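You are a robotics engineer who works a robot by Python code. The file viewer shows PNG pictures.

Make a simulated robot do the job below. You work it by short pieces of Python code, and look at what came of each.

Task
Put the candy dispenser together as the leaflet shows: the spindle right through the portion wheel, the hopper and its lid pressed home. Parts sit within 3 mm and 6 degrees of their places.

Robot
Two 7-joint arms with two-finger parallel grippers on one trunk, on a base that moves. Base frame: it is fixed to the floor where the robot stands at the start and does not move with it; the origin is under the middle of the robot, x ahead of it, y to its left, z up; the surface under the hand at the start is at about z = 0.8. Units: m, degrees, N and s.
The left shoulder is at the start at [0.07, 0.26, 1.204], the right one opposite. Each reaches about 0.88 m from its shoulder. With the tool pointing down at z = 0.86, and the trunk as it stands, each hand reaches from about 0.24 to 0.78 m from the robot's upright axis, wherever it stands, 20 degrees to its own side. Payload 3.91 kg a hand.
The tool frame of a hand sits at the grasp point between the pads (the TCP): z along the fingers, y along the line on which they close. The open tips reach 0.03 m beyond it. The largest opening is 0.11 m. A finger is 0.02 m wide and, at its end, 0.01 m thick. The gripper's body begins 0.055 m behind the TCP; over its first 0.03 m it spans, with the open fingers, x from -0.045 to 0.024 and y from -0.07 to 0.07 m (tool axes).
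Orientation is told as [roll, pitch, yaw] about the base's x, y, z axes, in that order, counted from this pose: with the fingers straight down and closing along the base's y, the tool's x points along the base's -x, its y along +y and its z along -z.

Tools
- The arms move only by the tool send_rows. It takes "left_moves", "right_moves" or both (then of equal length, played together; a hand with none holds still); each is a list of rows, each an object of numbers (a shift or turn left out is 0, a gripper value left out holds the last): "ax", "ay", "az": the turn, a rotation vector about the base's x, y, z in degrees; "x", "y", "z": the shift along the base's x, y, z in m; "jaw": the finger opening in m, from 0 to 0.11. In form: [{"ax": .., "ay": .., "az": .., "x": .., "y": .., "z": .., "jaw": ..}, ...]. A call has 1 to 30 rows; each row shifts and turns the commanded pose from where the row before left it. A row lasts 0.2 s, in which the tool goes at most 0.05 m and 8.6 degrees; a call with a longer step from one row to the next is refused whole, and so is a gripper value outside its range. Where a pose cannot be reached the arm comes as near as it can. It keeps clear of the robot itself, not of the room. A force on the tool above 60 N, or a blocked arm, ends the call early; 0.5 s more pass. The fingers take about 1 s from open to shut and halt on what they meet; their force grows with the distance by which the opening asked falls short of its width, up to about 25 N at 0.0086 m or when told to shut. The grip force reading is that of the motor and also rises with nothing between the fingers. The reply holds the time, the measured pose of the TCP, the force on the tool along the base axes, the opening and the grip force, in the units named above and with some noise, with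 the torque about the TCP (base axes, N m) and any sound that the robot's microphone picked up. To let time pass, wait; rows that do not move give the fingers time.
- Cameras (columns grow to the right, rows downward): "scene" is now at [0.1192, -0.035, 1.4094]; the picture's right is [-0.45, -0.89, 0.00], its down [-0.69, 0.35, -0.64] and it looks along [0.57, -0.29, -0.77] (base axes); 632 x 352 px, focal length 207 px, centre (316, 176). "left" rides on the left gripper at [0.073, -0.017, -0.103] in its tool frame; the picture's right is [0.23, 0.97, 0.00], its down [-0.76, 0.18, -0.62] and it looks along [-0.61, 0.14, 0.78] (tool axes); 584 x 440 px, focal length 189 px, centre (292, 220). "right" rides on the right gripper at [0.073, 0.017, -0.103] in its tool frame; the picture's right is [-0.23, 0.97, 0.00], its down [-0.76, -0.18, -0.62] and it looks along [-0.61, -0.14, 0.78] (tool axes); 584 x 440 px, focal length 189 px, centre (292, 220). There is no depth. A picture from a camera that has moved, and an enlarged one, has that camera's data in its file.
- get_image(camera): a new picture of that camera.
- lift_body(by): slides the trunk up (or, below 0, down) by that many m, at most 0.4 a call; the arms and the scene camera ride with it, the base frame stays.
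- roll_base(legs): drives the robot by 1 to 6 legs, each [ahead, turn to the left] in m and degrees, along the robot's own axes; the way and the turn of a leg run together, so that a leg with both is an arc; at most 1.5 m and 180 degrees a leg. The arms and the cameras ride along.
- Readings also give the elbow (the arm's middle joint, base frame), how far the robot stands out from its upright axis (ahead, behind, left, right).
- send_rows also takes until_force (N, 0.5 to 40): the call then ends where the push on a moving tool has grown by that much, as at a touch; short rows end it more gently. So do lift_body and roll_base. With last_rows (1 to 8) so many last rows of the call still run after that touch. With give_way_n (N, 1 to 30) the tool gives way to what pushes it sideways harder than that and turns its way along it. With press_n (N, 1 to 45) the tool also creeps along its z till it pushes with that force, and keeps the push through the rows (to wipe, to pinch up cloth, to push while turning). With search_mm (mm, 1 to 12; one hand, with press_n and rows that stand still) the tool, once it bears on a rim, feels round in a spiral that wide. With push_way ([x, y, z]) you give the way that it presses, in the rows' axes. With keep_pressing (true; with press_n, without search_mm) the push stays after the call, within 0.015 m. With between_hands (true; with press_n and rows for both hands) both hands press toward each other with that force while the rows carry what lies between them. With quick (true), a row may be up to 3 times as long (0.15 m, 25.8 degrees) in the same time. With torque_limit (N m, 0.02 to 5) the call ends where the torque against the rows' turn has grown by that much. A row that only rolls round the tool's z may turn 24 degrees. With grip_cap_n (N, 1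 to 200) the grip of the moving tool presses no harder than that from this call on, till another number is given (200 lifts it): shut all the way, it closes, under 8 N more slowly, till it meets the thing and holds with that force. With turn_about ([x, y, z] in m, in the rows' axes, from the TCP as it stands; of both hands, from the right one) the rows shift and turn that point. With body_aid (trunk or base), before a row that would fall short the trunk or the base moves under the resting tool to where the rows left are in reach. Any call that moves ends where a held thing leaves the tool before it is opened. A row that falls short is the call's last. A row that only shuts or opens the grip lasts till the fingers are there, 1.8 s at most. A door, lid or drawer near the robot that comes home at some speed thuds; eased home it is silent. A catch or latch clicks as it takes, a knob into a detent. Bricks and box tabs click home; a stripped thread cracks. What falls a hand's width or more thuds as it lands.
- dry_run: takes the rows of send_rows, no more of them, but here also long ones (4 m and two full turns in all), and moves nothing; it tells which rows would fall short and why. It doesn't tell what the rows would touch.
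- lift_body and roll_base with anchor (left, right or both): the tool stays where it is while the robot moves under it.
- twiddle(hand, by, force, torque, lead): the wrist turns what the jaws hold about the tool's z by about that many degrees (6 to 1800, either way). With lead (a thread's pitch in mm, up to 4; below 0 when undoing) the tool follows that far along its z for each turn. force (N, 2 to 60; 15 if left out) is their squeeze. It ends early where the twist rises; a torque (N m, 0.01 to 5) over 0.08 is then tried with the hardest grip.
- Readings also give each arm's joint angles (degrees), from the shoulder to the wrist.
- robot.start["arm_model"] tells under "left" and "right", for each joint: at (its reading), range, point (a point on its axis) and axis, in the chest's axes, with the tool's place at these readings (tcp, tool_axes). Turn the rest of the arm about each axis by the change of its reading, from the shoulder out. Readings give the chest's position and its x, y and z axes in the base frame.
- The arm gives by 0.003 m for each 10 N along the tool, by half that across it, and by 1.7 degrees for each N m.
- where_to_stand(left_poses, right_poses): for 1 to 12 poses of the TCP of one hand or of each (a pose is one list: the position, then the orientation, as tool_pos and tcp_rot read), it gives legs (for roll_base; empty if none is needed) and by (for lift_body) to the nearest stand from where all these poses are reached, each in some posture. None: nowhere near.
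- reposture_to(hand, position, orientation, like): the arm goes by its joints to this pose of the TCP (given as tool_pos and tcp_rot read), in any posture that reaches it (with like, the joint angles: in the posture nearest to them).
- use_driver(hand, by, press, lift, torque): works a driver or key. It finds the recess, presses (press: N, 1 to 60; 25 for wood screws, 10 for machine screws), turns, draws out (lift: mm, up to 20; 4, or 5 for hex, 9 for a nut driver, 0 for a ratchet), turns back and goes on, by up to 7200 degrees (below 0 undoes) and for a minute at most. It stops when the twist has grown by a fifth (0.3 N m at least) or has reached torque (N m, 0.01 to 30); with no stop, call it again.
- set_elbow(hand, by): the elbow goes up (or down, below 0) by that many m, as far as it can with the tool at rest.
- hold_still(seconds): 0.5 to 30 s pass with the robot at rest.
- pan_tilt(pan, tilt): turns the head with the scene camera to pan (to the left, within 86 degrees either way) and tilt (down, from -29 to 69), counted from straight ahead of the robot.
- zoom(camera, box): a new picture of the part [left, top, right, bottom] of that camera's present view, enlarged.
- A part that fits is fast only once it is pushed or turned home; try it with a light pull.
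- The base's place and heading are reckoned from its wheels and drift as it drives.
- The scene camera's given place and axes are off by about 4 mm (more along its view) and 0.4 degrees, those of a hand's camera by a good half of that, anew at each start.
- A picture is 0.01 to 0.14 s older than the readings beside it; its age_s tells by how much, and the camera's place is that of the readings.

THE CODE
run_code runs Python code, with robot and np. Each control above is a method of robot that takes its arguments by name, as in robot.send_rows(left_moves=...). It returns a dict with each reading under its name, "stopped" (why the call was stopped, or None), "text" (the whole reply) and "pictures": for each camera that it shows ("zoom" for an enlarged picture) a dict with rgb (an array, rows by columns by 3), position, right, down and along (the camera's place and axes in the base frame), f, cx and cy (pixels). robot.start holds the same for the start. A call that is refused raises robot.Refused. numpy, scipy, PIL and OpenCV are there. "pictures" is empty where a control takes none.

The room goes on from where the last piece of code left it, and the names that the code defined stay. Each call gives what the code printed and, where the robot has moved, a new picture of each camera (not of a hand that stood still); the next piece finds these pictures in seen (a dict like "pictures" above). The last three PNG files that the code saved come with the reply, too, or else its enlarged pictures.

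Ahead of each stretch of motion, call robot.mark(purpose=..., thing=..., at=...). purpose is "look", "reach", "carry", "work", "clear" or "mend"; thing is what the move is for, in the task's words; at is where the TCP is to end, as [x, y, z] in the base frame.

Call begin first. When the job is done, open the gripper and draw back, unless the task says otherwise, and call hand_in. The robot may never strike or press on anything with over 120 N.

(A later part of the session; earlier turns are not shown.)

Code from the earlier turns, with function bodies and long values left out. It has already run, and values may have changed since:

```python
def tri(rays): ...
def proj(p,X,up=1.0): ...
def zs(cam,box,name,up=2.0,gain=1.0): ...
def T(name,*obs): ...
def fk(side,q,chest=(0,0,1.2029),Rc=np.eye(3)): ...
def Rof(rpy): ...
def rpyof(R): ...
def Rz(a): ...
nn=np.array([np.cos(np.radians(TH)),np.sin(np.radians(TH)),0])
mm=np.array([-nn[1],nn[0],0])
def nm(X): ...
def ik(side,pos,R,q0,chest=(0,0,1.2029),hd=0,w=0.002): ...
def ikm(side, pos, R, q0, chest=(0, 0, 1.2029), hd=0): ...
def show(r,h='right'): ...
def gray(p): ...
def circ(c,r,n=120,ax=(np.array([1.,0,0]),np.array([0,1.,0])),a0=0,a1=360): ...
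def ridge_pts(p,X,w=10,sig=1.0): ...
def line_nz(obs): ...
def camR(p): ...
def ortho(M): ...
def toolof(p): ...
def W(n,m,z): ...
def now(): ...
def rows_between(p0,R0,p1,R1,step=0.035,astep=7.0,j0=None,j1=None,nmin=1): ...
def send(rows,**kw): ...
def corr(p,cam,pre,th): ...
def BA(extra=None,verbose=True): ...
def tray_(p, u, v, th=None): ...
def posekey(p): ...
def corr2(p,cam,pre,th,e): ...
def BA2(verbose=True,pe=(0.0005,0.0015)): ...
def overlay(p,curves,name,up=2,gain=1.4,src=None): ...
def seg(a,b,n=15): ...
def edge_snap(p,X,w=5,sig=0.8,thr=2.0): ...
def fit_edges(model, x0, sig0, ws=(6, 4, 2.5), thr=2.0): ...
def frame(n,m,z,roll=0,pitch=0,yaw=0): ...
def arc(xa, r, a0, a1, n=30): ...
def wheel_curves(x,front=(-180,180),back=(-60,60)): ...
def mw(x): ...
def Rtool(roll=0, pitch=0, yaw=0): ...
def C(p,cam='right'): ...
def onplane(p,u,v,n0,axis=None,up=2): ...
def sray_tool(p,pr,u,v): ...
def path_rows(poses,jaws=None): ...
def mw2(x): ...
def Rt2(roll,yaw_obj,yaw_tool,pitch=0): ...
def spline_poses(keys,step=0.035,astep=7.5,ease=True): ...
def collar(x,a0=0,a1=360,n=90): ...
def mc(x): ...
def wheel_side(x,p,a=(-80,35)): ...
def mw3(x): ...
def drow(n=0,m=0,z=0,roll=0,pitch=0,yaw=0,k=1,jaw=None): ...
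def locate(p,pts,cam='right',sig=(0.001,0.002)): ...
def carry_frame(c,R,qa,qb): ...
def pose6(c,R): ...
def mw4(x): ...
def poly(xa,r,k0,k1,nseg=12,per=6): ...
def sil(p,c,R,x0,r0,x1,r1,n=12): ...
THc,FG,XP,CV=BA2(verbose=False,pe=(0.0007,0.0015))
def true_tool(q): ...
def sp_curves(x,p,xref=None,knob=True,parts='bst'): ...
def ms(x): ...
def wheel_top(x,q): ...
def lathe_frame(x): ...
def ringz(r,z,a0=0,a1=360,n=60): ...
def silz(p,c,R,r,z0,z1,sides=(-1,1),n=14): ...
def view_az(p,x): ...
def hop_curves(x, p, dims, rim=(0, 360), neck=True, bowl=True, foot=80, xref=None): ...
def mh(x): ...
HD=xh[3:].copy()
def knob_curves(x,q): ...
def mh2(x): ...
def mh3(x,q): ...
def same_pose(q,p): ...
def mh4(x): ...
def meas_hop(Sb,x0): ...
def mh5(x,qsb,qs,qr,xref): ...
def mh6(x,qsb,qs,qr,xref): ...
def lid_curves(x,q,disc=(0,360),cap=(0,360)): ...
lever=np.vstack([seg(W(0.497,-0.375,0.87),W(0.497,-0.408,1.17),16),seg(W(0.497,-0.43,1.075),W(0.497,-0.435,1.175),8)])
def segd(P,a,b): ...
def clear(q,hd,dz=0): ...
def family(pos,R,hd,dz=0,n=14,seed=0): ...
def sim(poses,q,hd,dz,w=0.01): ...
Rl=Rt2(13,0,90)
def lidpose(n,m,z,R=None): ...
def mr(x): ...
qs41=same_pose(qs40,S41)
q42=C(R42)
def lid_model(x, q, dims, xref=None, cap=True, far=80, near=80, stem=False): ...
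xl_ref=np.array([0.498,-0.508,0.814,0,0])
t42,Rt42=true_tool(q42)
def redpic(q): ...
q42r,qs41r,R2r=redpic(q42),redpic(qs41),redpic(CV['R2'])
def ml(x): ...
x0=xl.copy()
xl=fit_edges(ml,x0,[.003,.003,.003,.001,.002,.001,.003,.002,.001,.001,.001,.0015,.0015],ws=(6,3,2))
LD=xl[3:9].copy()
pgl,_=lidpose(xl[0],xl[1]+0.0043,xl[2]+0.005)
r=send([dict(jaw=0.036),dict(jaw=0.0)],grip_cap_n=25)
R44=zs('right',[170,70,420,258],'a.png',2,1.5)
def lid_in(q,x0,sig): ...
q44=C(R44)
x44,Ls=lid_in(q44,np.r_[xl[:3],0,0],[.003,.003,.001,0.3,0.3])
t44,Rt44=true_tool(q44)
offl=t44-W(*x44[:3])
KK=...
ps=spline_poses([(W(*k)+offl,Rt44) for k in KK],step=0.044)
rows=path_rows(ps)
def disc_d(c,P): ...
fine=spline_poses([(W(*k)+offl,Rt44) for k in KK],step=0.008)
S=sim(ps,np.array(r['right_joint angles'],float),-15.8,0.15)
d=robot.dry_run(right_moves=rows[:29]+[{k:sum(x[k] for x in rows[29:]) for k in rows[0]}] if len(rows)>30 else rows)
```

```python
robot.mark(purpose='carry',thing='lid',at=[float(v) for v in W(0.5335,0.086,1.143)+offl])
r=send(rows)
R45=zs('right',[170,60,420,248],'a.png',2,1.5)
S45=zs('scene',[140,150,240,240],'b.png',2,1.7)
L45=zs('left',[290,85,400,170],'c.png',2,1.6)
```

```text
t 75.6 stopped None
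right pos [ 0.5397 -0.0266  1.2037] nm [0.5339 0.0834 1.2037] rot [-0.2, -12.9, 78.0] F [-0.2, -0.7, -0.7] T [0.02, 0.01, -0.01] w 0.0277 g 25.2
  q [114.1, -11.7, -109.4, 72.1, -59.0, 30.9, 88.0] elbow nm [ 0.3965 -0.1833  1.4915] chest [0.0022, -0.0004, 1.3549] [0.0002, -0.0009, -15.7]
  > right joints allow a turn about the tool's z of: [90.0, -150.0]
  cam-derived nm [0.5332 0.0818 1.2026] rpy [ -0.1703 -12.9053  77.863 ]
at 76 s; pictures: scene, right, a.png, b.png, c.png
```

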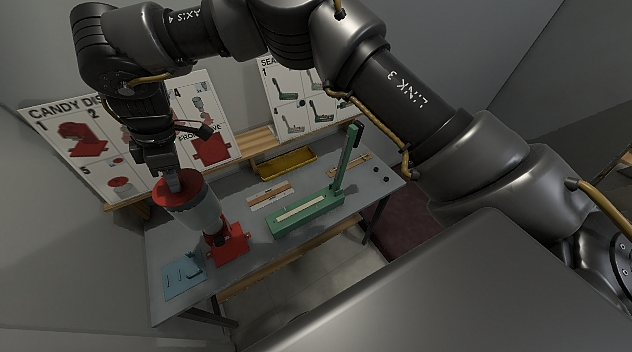

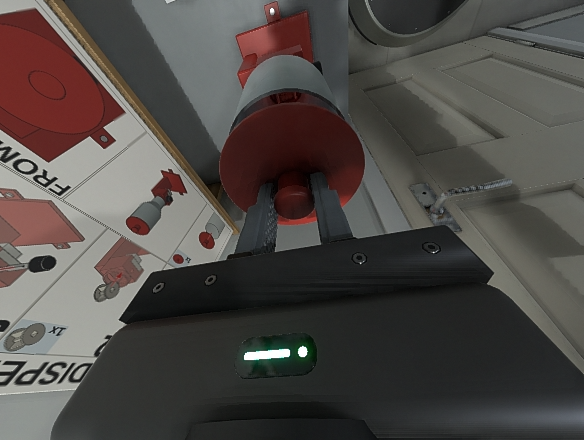

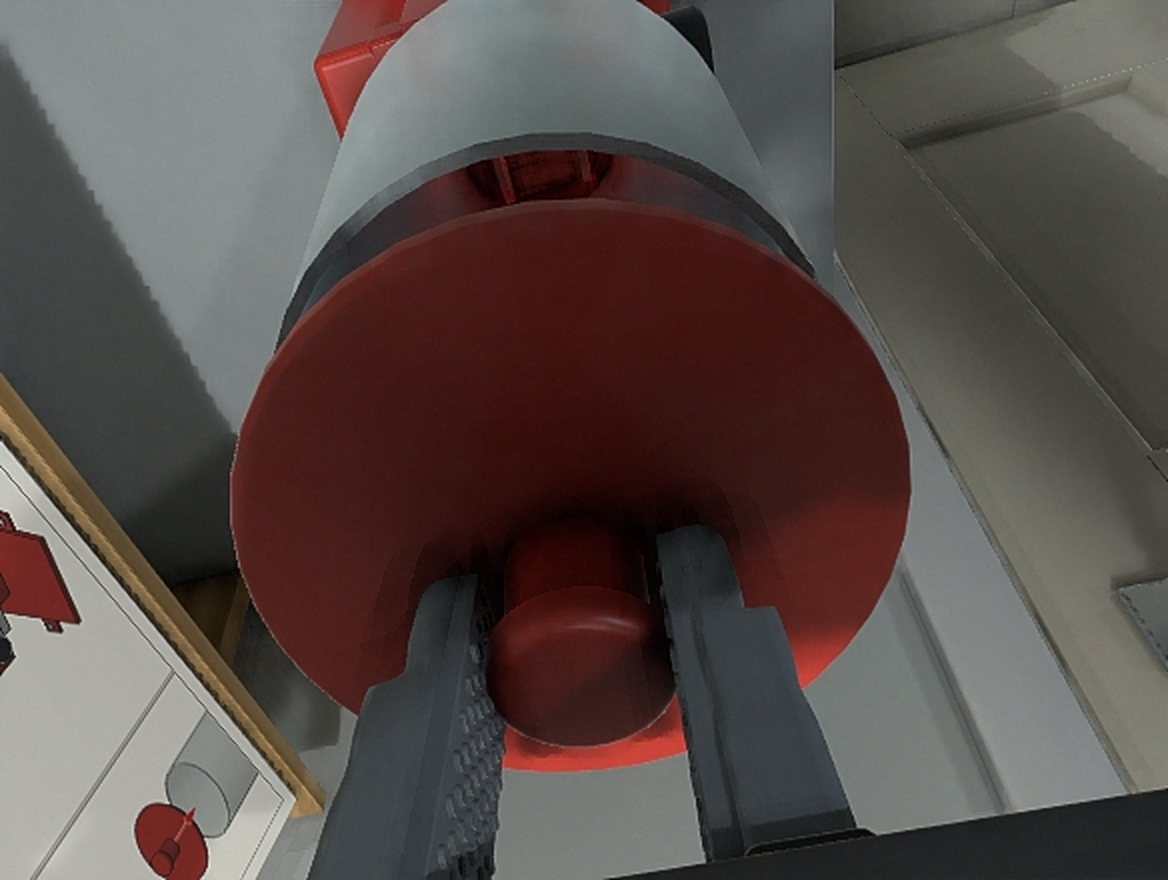

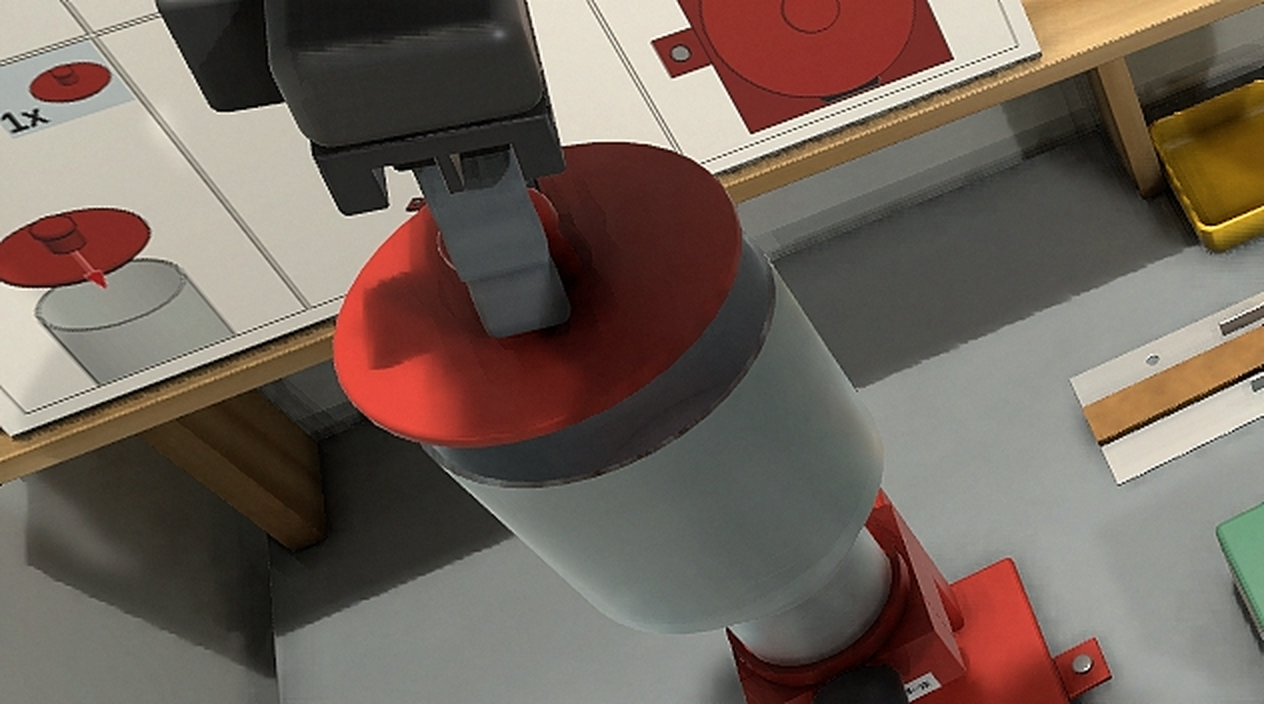

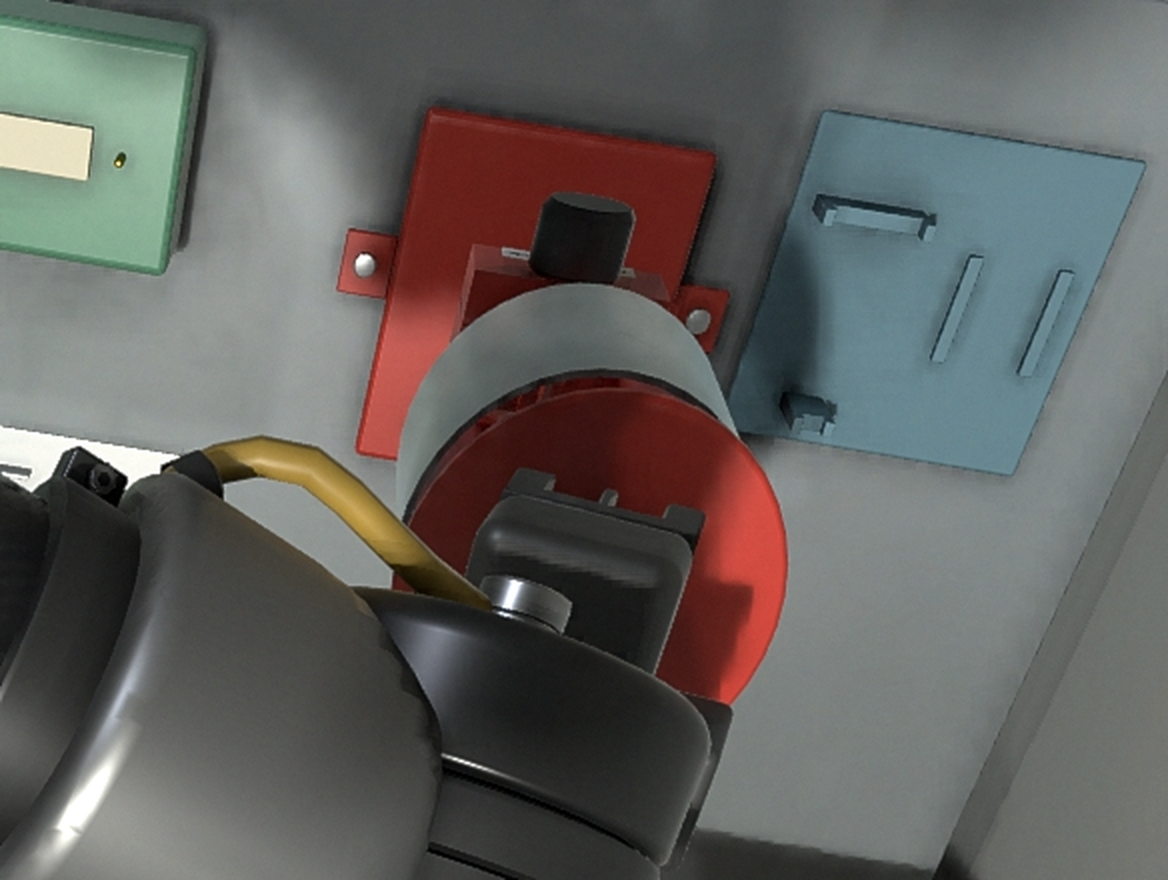

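```python
def shifted(q,d):
    z=dict(q); z['position']=q['position']+W(*d); return z
def lid_rim(Rp,Sp,Lp,xl0,rimR=(-140,-45),rimS=(170,265),rimL=(150,240),ws=(7,4,2),draw=True):
    qr,qs,ql_=C(Rp),C(Sp,'scene'),C(Lp,'left'); red=[redpic(q) for q in (qr,qs,ql_)]
    def m(x):
        lid=x[:5]; rim=W(*x[5:8]); out=[]
        offs=[(0,0,0),x[8:11],x[11:14]]
        for q,qd,o,ra,kind in zip((qr,qs,ql_),red,offs,(rimR,rimS,rimL),'RSL'):
            q=shifted(q,o); qd=shifted(qd,o); c,R=lathe_frame(lid); az=view_az(q,xl0)
            if kind=='R': L=[ringz(LD[0],-LD[1],az-65,az+65,40),ringz(LD[0],-0.0005,az+162,az+198,16),ringz(LD[0],-0.001,az+85,az+115,10),ringz(LD[0],-0.001,az-115,az-85,10)]
            if kind=='S': L=[ringz(LD[0],-LD[1],az-70,az+70,40),ringz(LD[0],-0.0005,az+100,az+160,16),ringz(LD[0],-0.0005,az-140,az-95,12)]
            if kind=='L': L=[ringz(LD[0],-LD[1],az-80,az-10,24),ringz(LD[0],-0.0005,az-125,az-95,10)]
            out+=[(qd,c+X@R.T,kind) for X in L]
            if ra: out+=[(q,circ(rim,HD[0],40,(nn,mm),*ra),kind)]
            hb=np.r_[x[5],x[6],x[7]-HD[2],0,0]; c2,R2=lathe_frame(hb)
            if kind in 'RS': out+=[(q,c2+X@R2.T,kind) for X in silz(q,c2,R2,HD[0],0.11,0.17)]
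        return out
    x0=np.r_[xl0,0.5335,0.086,1.1375,np.zeros(6)]
    x=fit_edges(lambda x:[(p,X) for p,X,k in m(x)],x0,[.002,.002,.002,.3,.3,.002,.002,.001]+[.0015]*6,ws=ws)
    if draw:
        M=m(x)
        for kind,q,o,nme in zip('RSL',(qr,qs,ql_),[(0,0,0),x[8:11],x[11:14]],('a.png','b.png','c.png')): overlay(shifted(q,o),[X for p,X,k in M if k==kind],nme,gain=1.7)
    print('lid',x[:5],'rim',x[5:8],'lid-rim mm',np.round((x[:3]-x[5:8])*1000,1),'cam offs',np.round(x[8:]*1000,1))
    return x
x44l=np.r_[x44[:3],0,0]
x45a=pose6(*carry_frame(*lathe_frame(x44l),q44,C(R45)))[:5]; print(x45a)
x45=lid_rim(R45,S45,L45,x45a)
```

```text
[0.5333 0.0852 1.1691 0.0886 0.1276]
n 358 median px 0.184208200770769
lid [0.5334 0.085  1.1698 0.0027 0.4777] rim [0.534  0.0837 1.1368] lid-rim mm [-0.6  1.3 33. ] cam offs [-1.2 -0.9 -1.3 -1.3  1.7  0.6]
at 76 s; pictures: a.png, b.png, c.png
```

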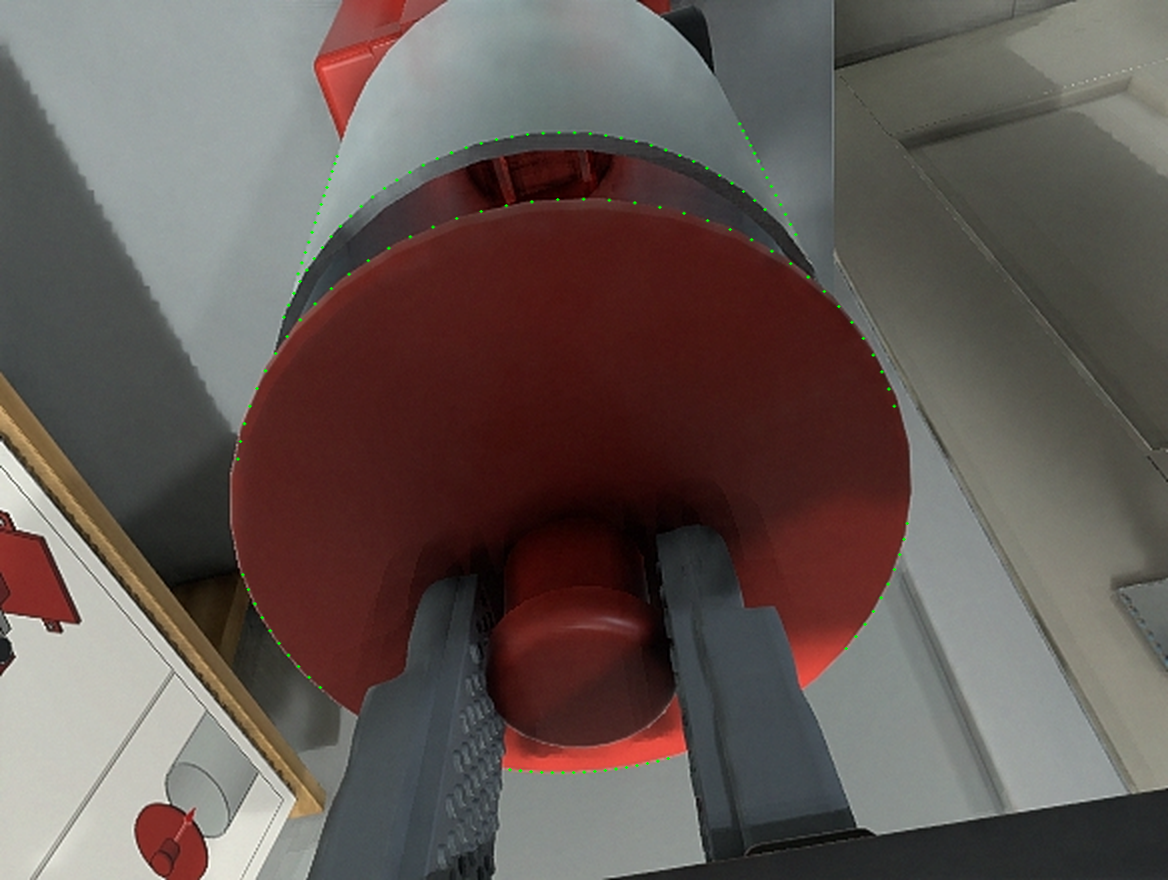

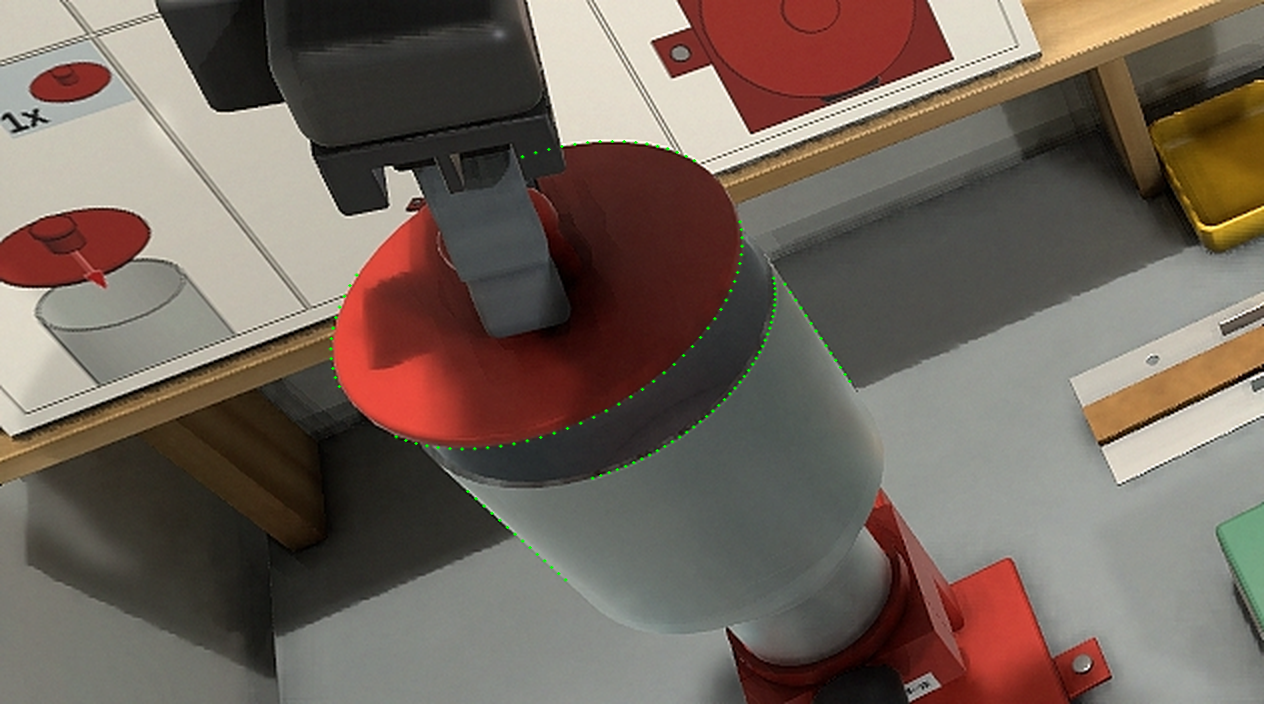

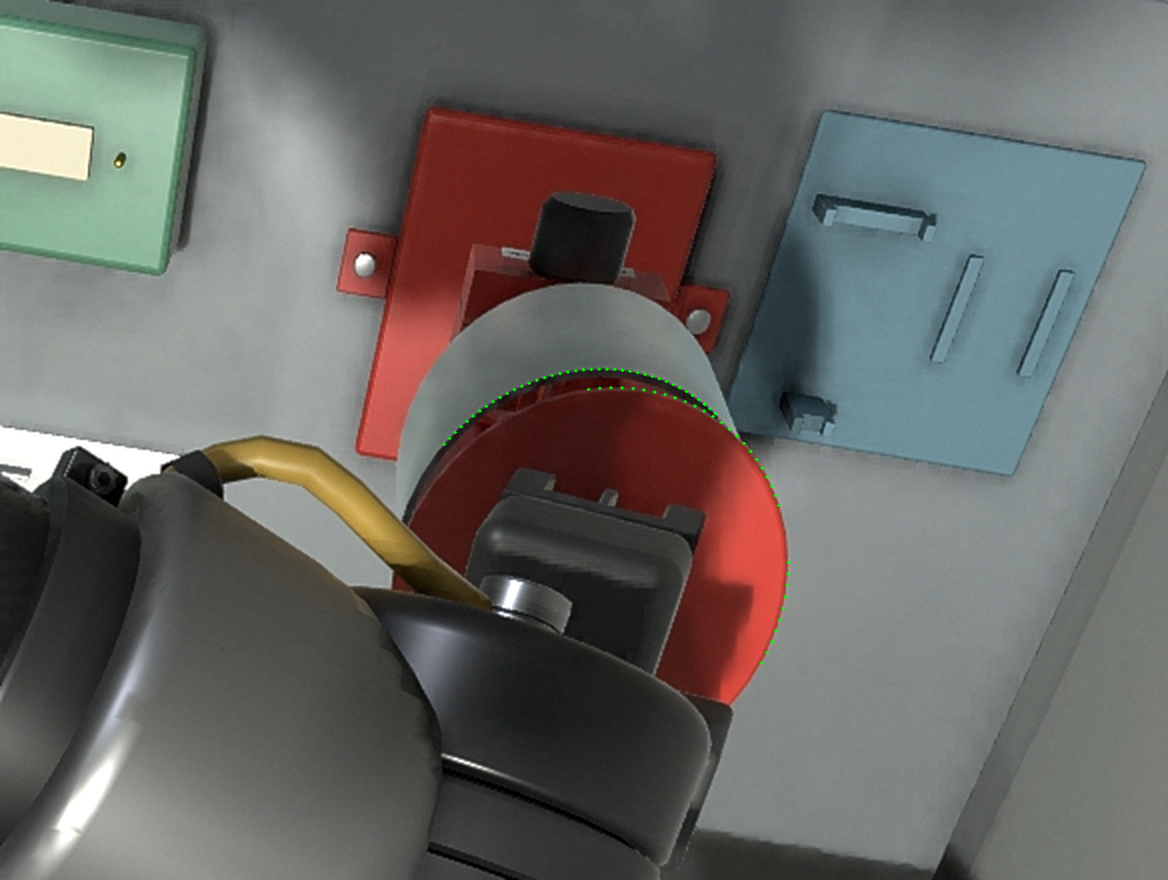

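```python
r=send(drow(0.0006,-0.0013,-0.017,k=4),until_force=4)
R46=zs('right',[170,60,420,248],'a.png',2,1.5)
S46=zs('scene',[140,150,240,240],'b.png',2,1.7)
L46=zs('left',[290,85,400,170],'c.png',2,1.6)
x46a=pose6(*carry_frame(*lathe_frame(x44l),q44,C(R46)))[:5]; print(x46a)
x46=lid_rim(R46,S46,L46,x46a,rimR=(-120,-60),rimS=(170,250),rimL=None,ws=(4,3,2))
```

```text
t 76.8 stopped None
right pos [ 0.5406 -0.0291  1.1873] nm [0.5353 0.0811 1.1873] rot [-0.2, -12.9, 78.0] F [0.3, -0.7, 0.1] T [-0.02, -0.02, -0.03] w 0.0277 g 25.0
  q [112.3, -11.6, -109.9, 72.5, -58.4, 29.2, 87.8] elbow nm [ 0.4003 -0.1837  1.4852] chest [0.0026, -0.0001, 1.3548] [0.0002, -0.0009, -15.7]
  > right joints allow a turn about the tool's z of: [100.0, -150.0]
  cam-derived nm [0.534  0.0834 1.1851] rpy [ -0.2098 -12.8822  77.8928]
[0.5341 0.0867 1.1516 0.0652 0.0893]
n 324 median px 0.20449524150465803
lid [0.5342 0.0863 1.1521 0.4265 0.3045] rim [0.5337 0.0863 1.1354] lid-rim mm [ 0.5 -0.  16.6] cam offs [-1.5  1.3 -2.6 -1.5  3.8 -0.6]
at 77 s; pictures: scene, right, a.png, b.png, c.png
```

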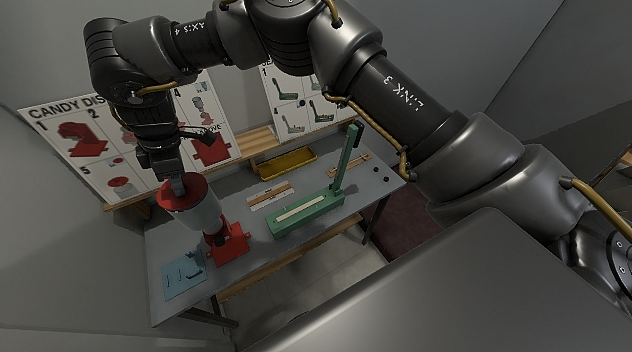

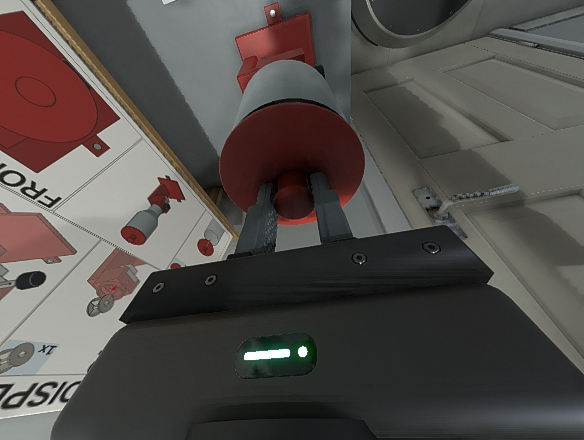

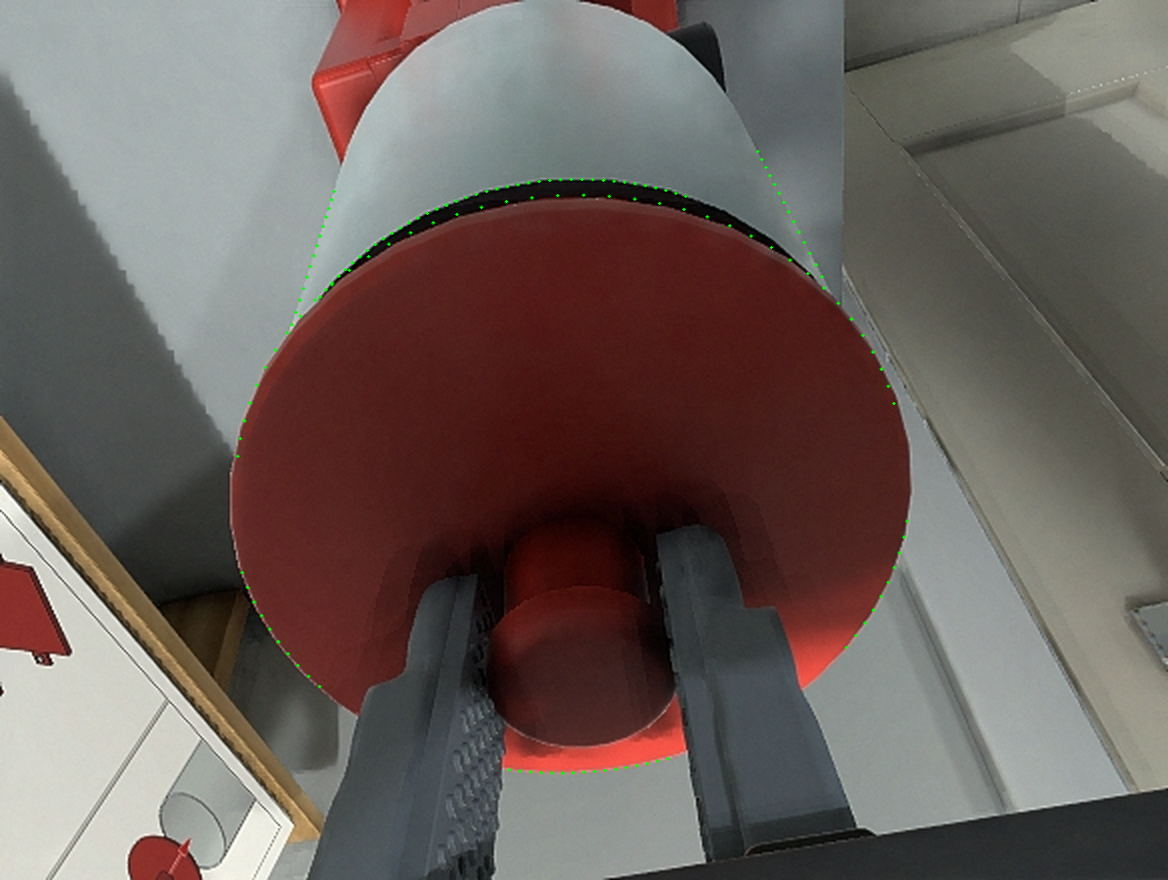

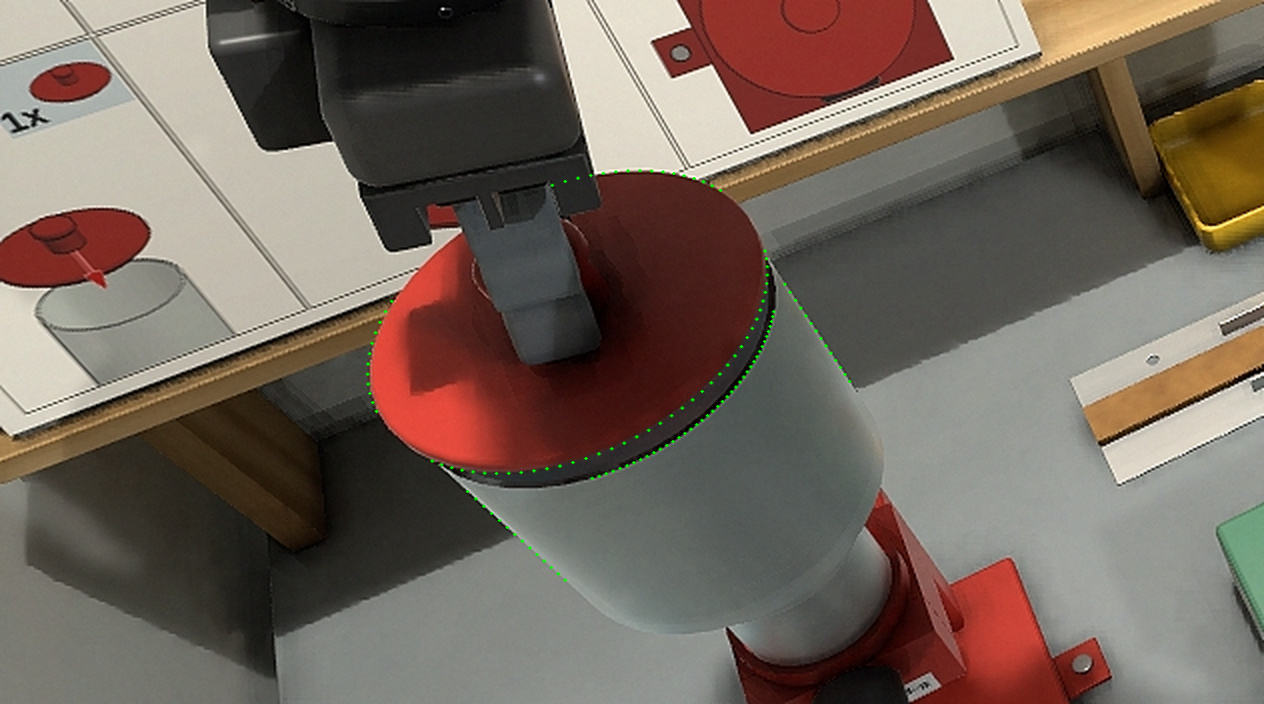

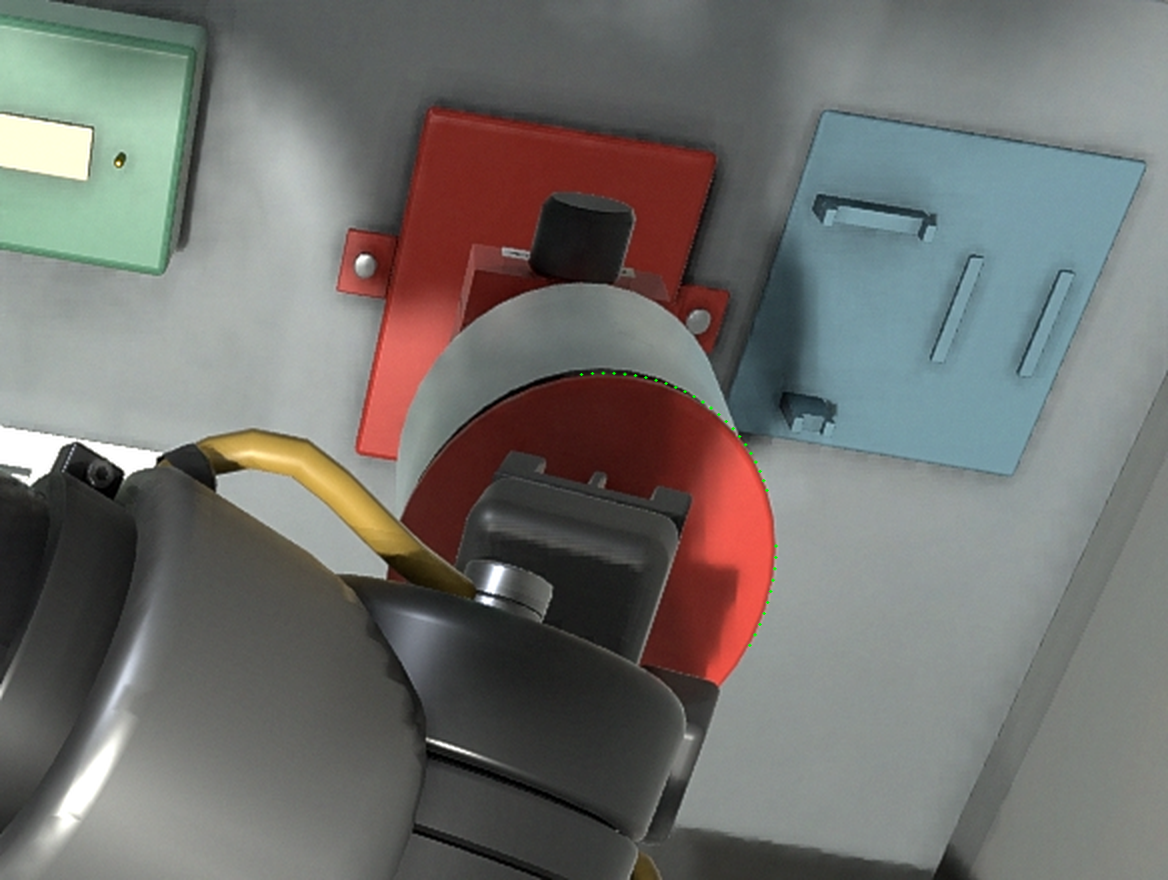

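```python
robot.mark(purpose='work',thing='lid, pressed home',at=[float(v) for v in W(0.5338,0.085,1.141)+offl])
r=send(drow(-0.0004,0,-0.003,k=2)+drow(0,0,-0.015,k=10),until_force=8)
R47=zs('right',[170,60,420,248],'a.png',2,1.5)
S47=zs('scene',[140,150,240,240],'b.png',2,1.7)
L47=zs('left',[290,85,400,170],'c.png',2,1.6)
```

```text
t 79.7 stopped stopped in row 12 (right hand): the force on the tool changed by as much as was asked; the commanded pose now lies on the row's line, as far along as the tool got
right pos [ 0.5394 -0.0289  1.1762] nm [0.5341 0.0811 1.1762] rot [0.0, -13.0, 78.0] F [-0.4, 0.4, 0.8] T [0.06, 0.05, 0.01] w 0.0277 g 24.8
  q [110.9, -11.4, -110.0, 72.7, -58.2, 27.9, 87.7] elbow nm [ 0.4017 -0.1854  1.4753] chest [0.0027, -0.0002, 1.355] [0.0002, -0.0009, -15.7]
  > right joints allow a turn about the tool's z of: [100.0, -160.0]
  > heard: snap, pop
  > stopped in row 12 (right hand): the force on the tool changed by as much as was asked; the commanded pose now lies on the row's line, as far along as the tool got
  cam-derived nm [0.5339 0.0819 1.1737] rpy [  0.0097 -12.9944  77.9567]
at 80 s; pictures: scene, right, a.png, b.png, c.png
```

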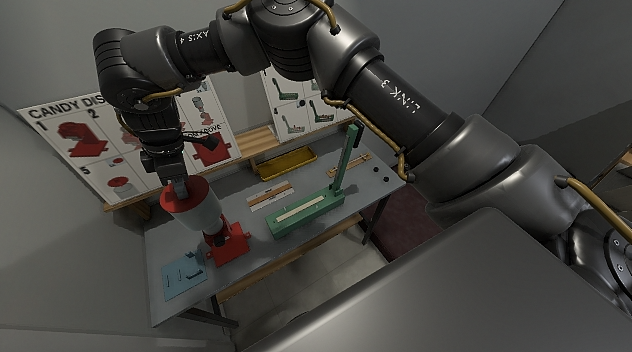

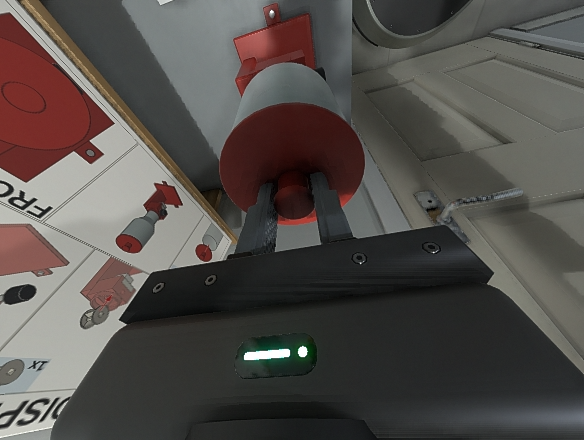

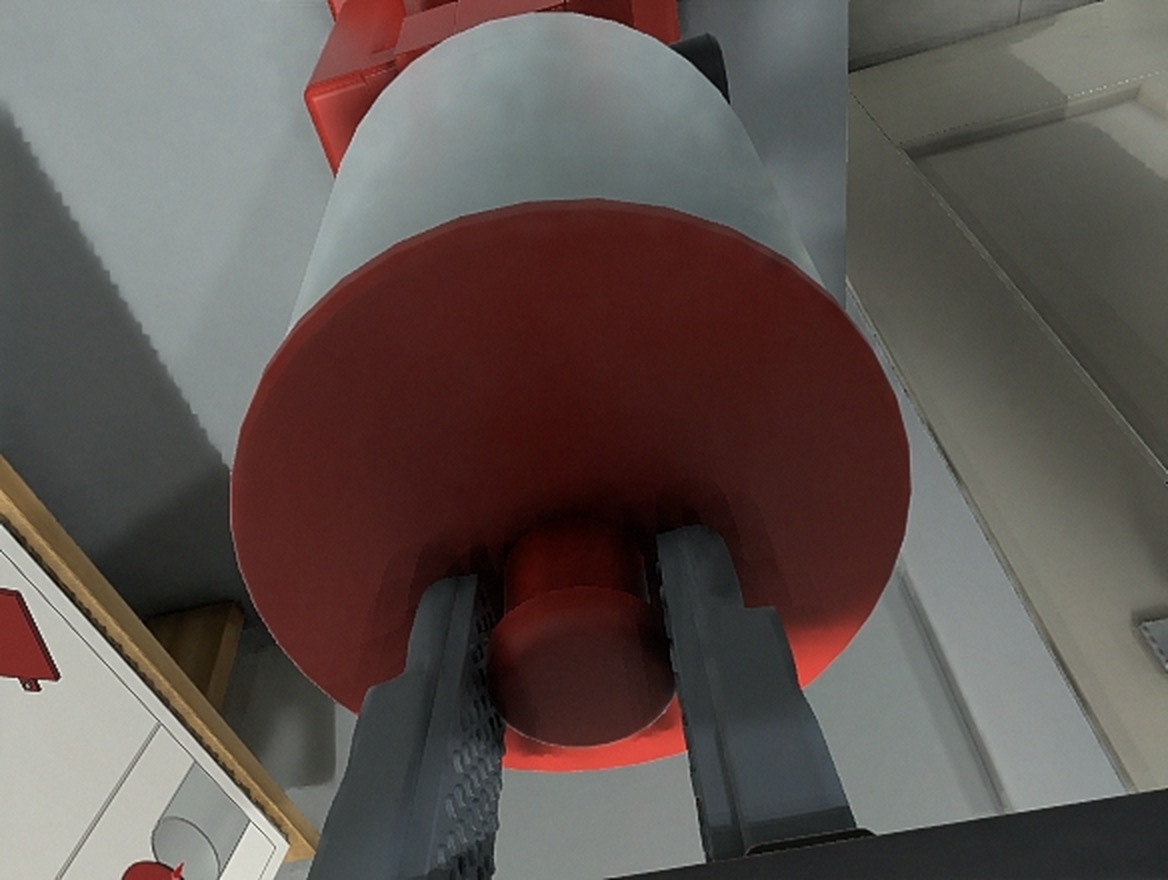

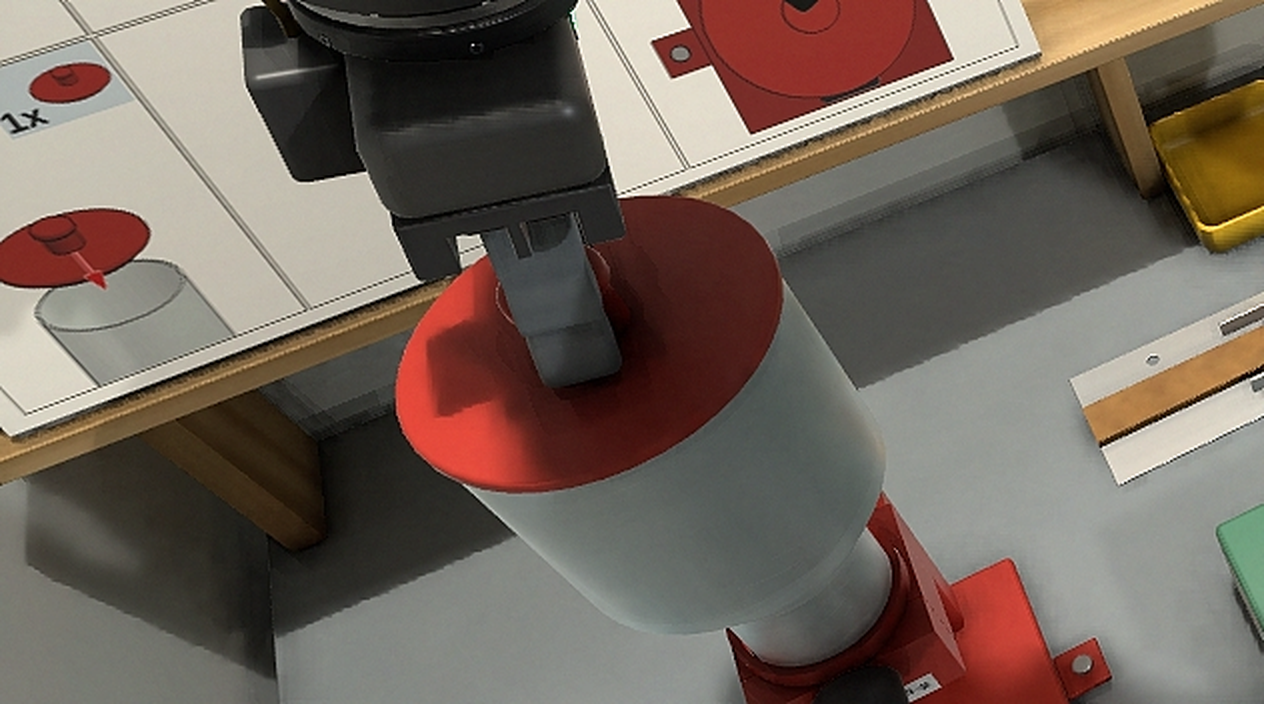

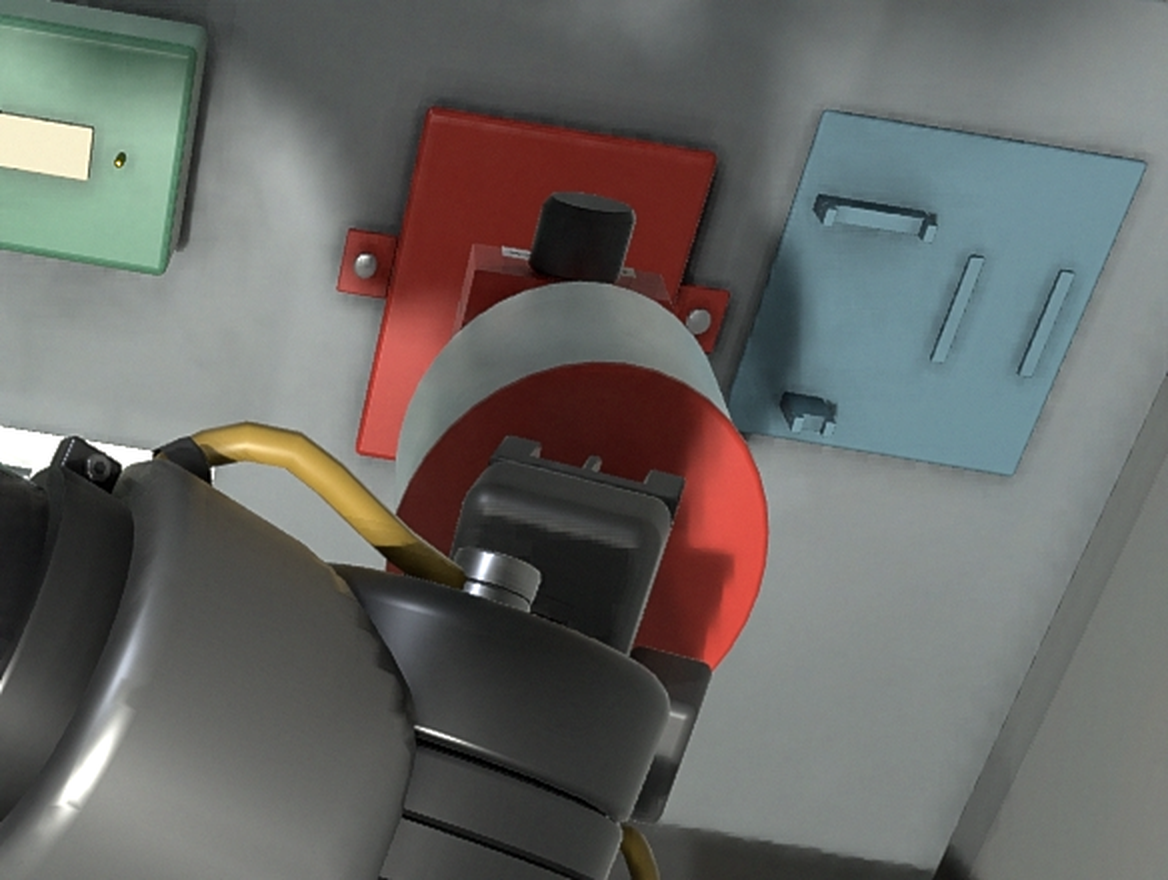

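```python
import inspect
print(now())
zs('scene',[140,150,240,240],'a1.png',up=2)
zs('scene',[150,170,270,310],'a2.png',up=2)
zs('right',[170,60,420,248],'a3.png',up=2)
```

```text
(array([ 0.5395, -0.0281,  1.1737]), array([[-0.2033, -0.978 ,  0.0468],
       [-0.9529,  0.2086,  0.2199],
       [-0.2249,  0.0002, -0.9744]]))
at 80 s; pictures: a1.png, a2.png, a3.png
```

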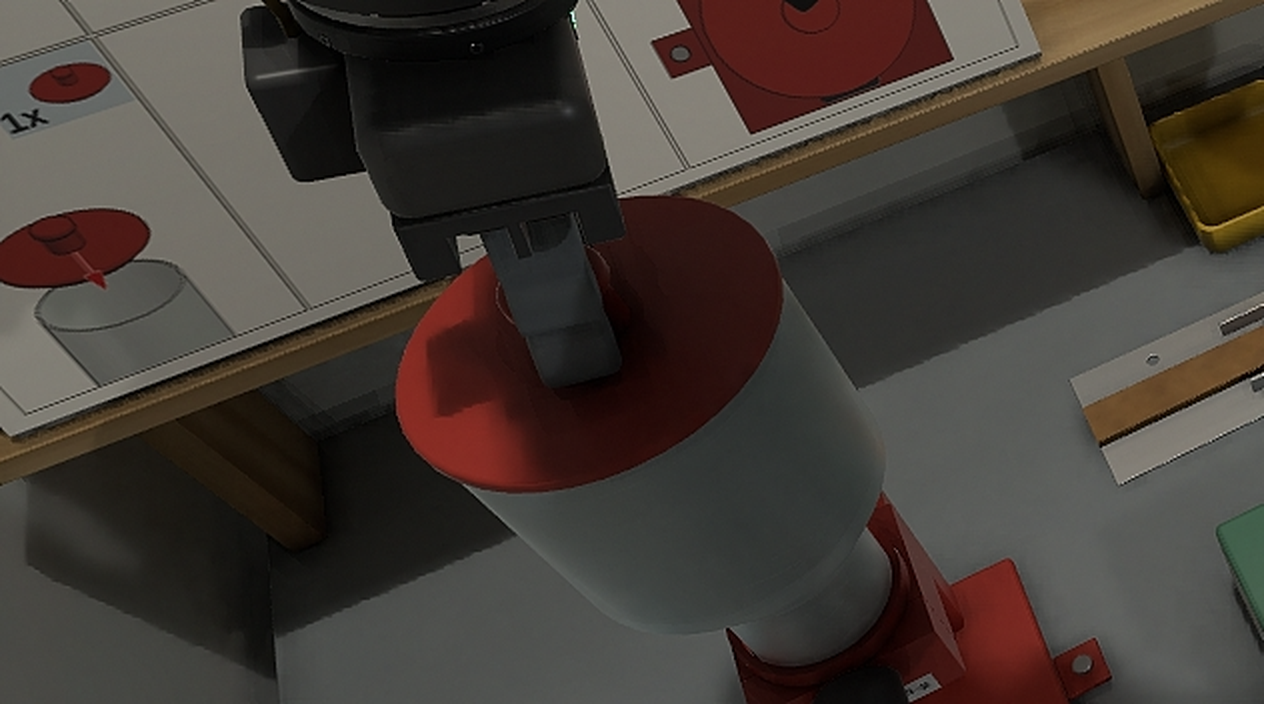

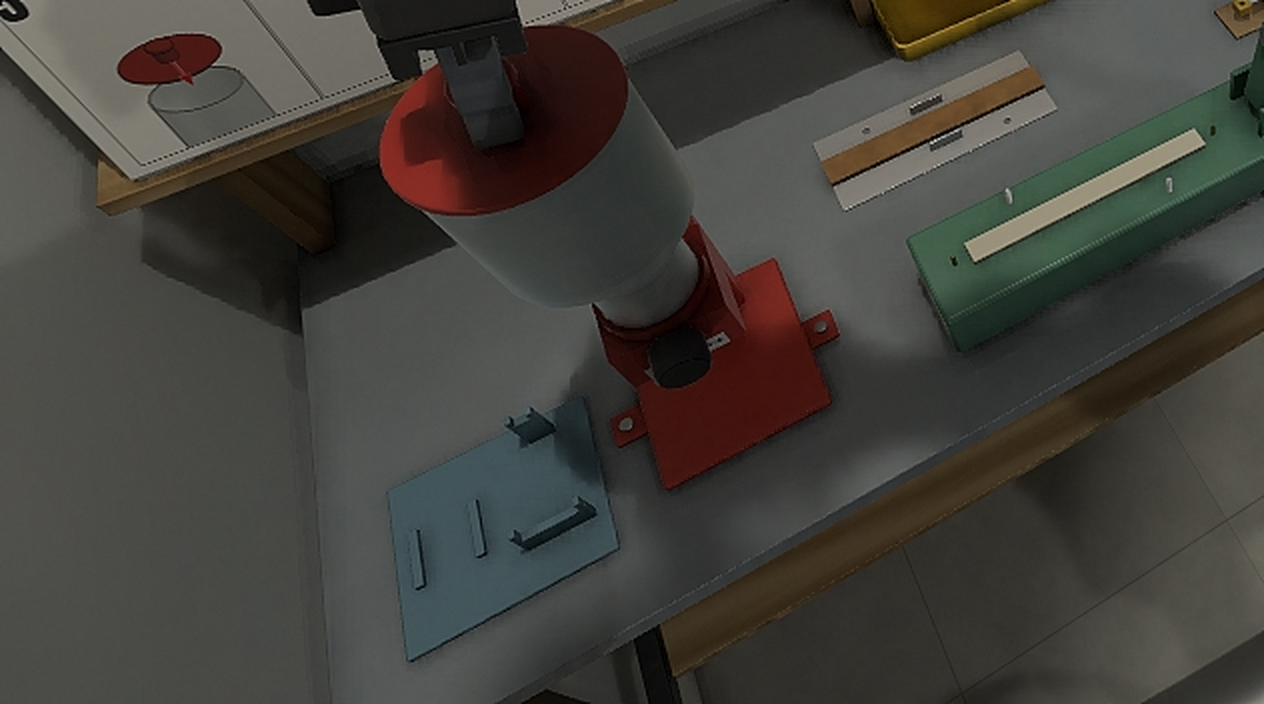

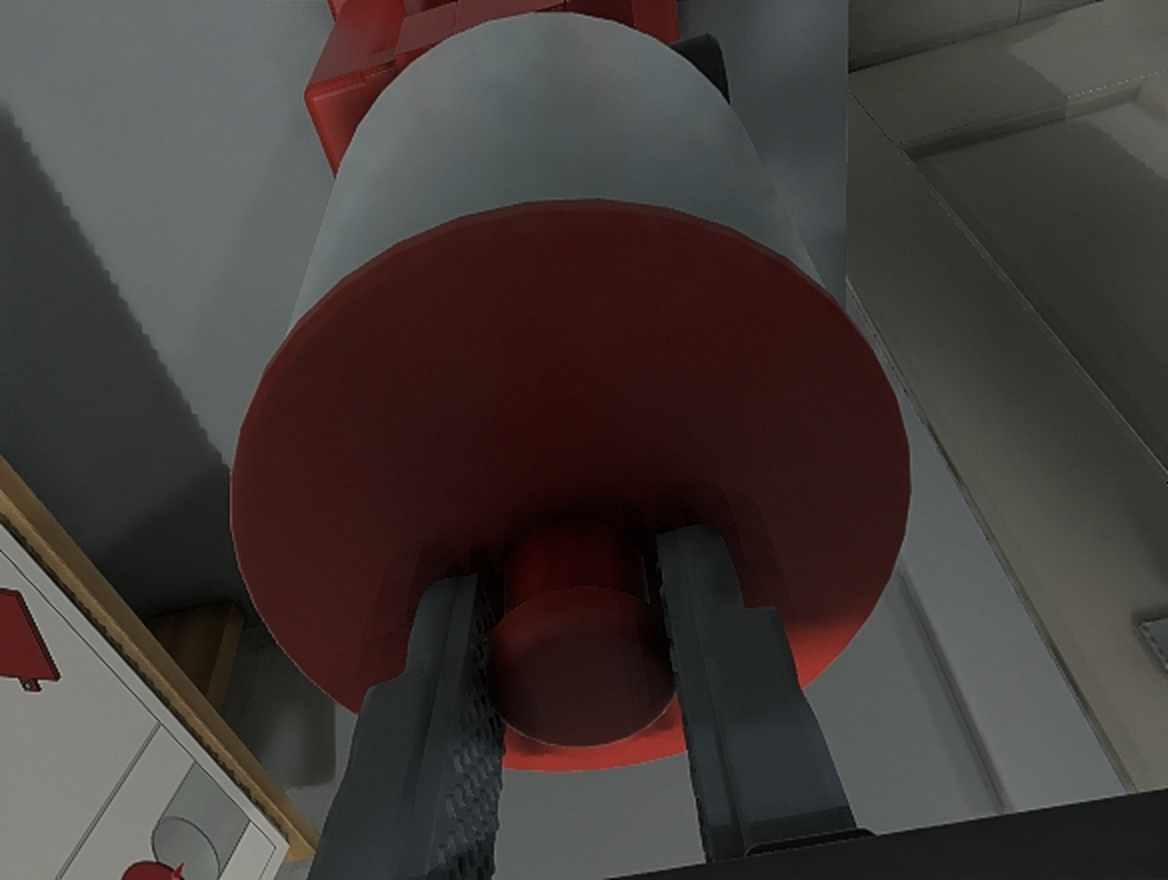

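```python
t,R=now()
robot.mark(purpose="work",thing="hopper lid",at=[float(v) for v in (t+W(0,0.0005,-0.005))])
r=send(drow(0,0.0005,-0.005,k=5)+drow(k=3))
print(r.get('right_mean force'), nm(np.array(r['right_mean force'])))
zs('scene',[140,150,240,240],'a1.png',up=2)
```

```text
t 81.4 stopped None
right pos [ 0.5389 -0.0294  1.1746] nm [0.5337 0.0805 1.1746] rot [-0.3, -13.0, 78.0] F [-0.6, 1.3, 10.9] T [0.0, 0.09, 0.03] w 0.0277 g 24.9
  q [110.8, -11.4, -110.0, 72.8, -58.1, 27.6, 87.7] elbow nm [ 0.4047 -0.1839  1.4743] chest [-0.0022, 0.0009, 1.355] [0.0002, -0.0009, -15.7]
  > right joints allow a turn about the tool's z of: [100.0, -160.0]
  cam-derived nm [0.5338 0.0805 1.1741] rpy [ -0.3236 -13.0252  77.8816]
[-0.84, 1.01, 11.36] [-1.0274  0.8187 11.36  ]
at 81 s; pictures: scene, a1.png
```

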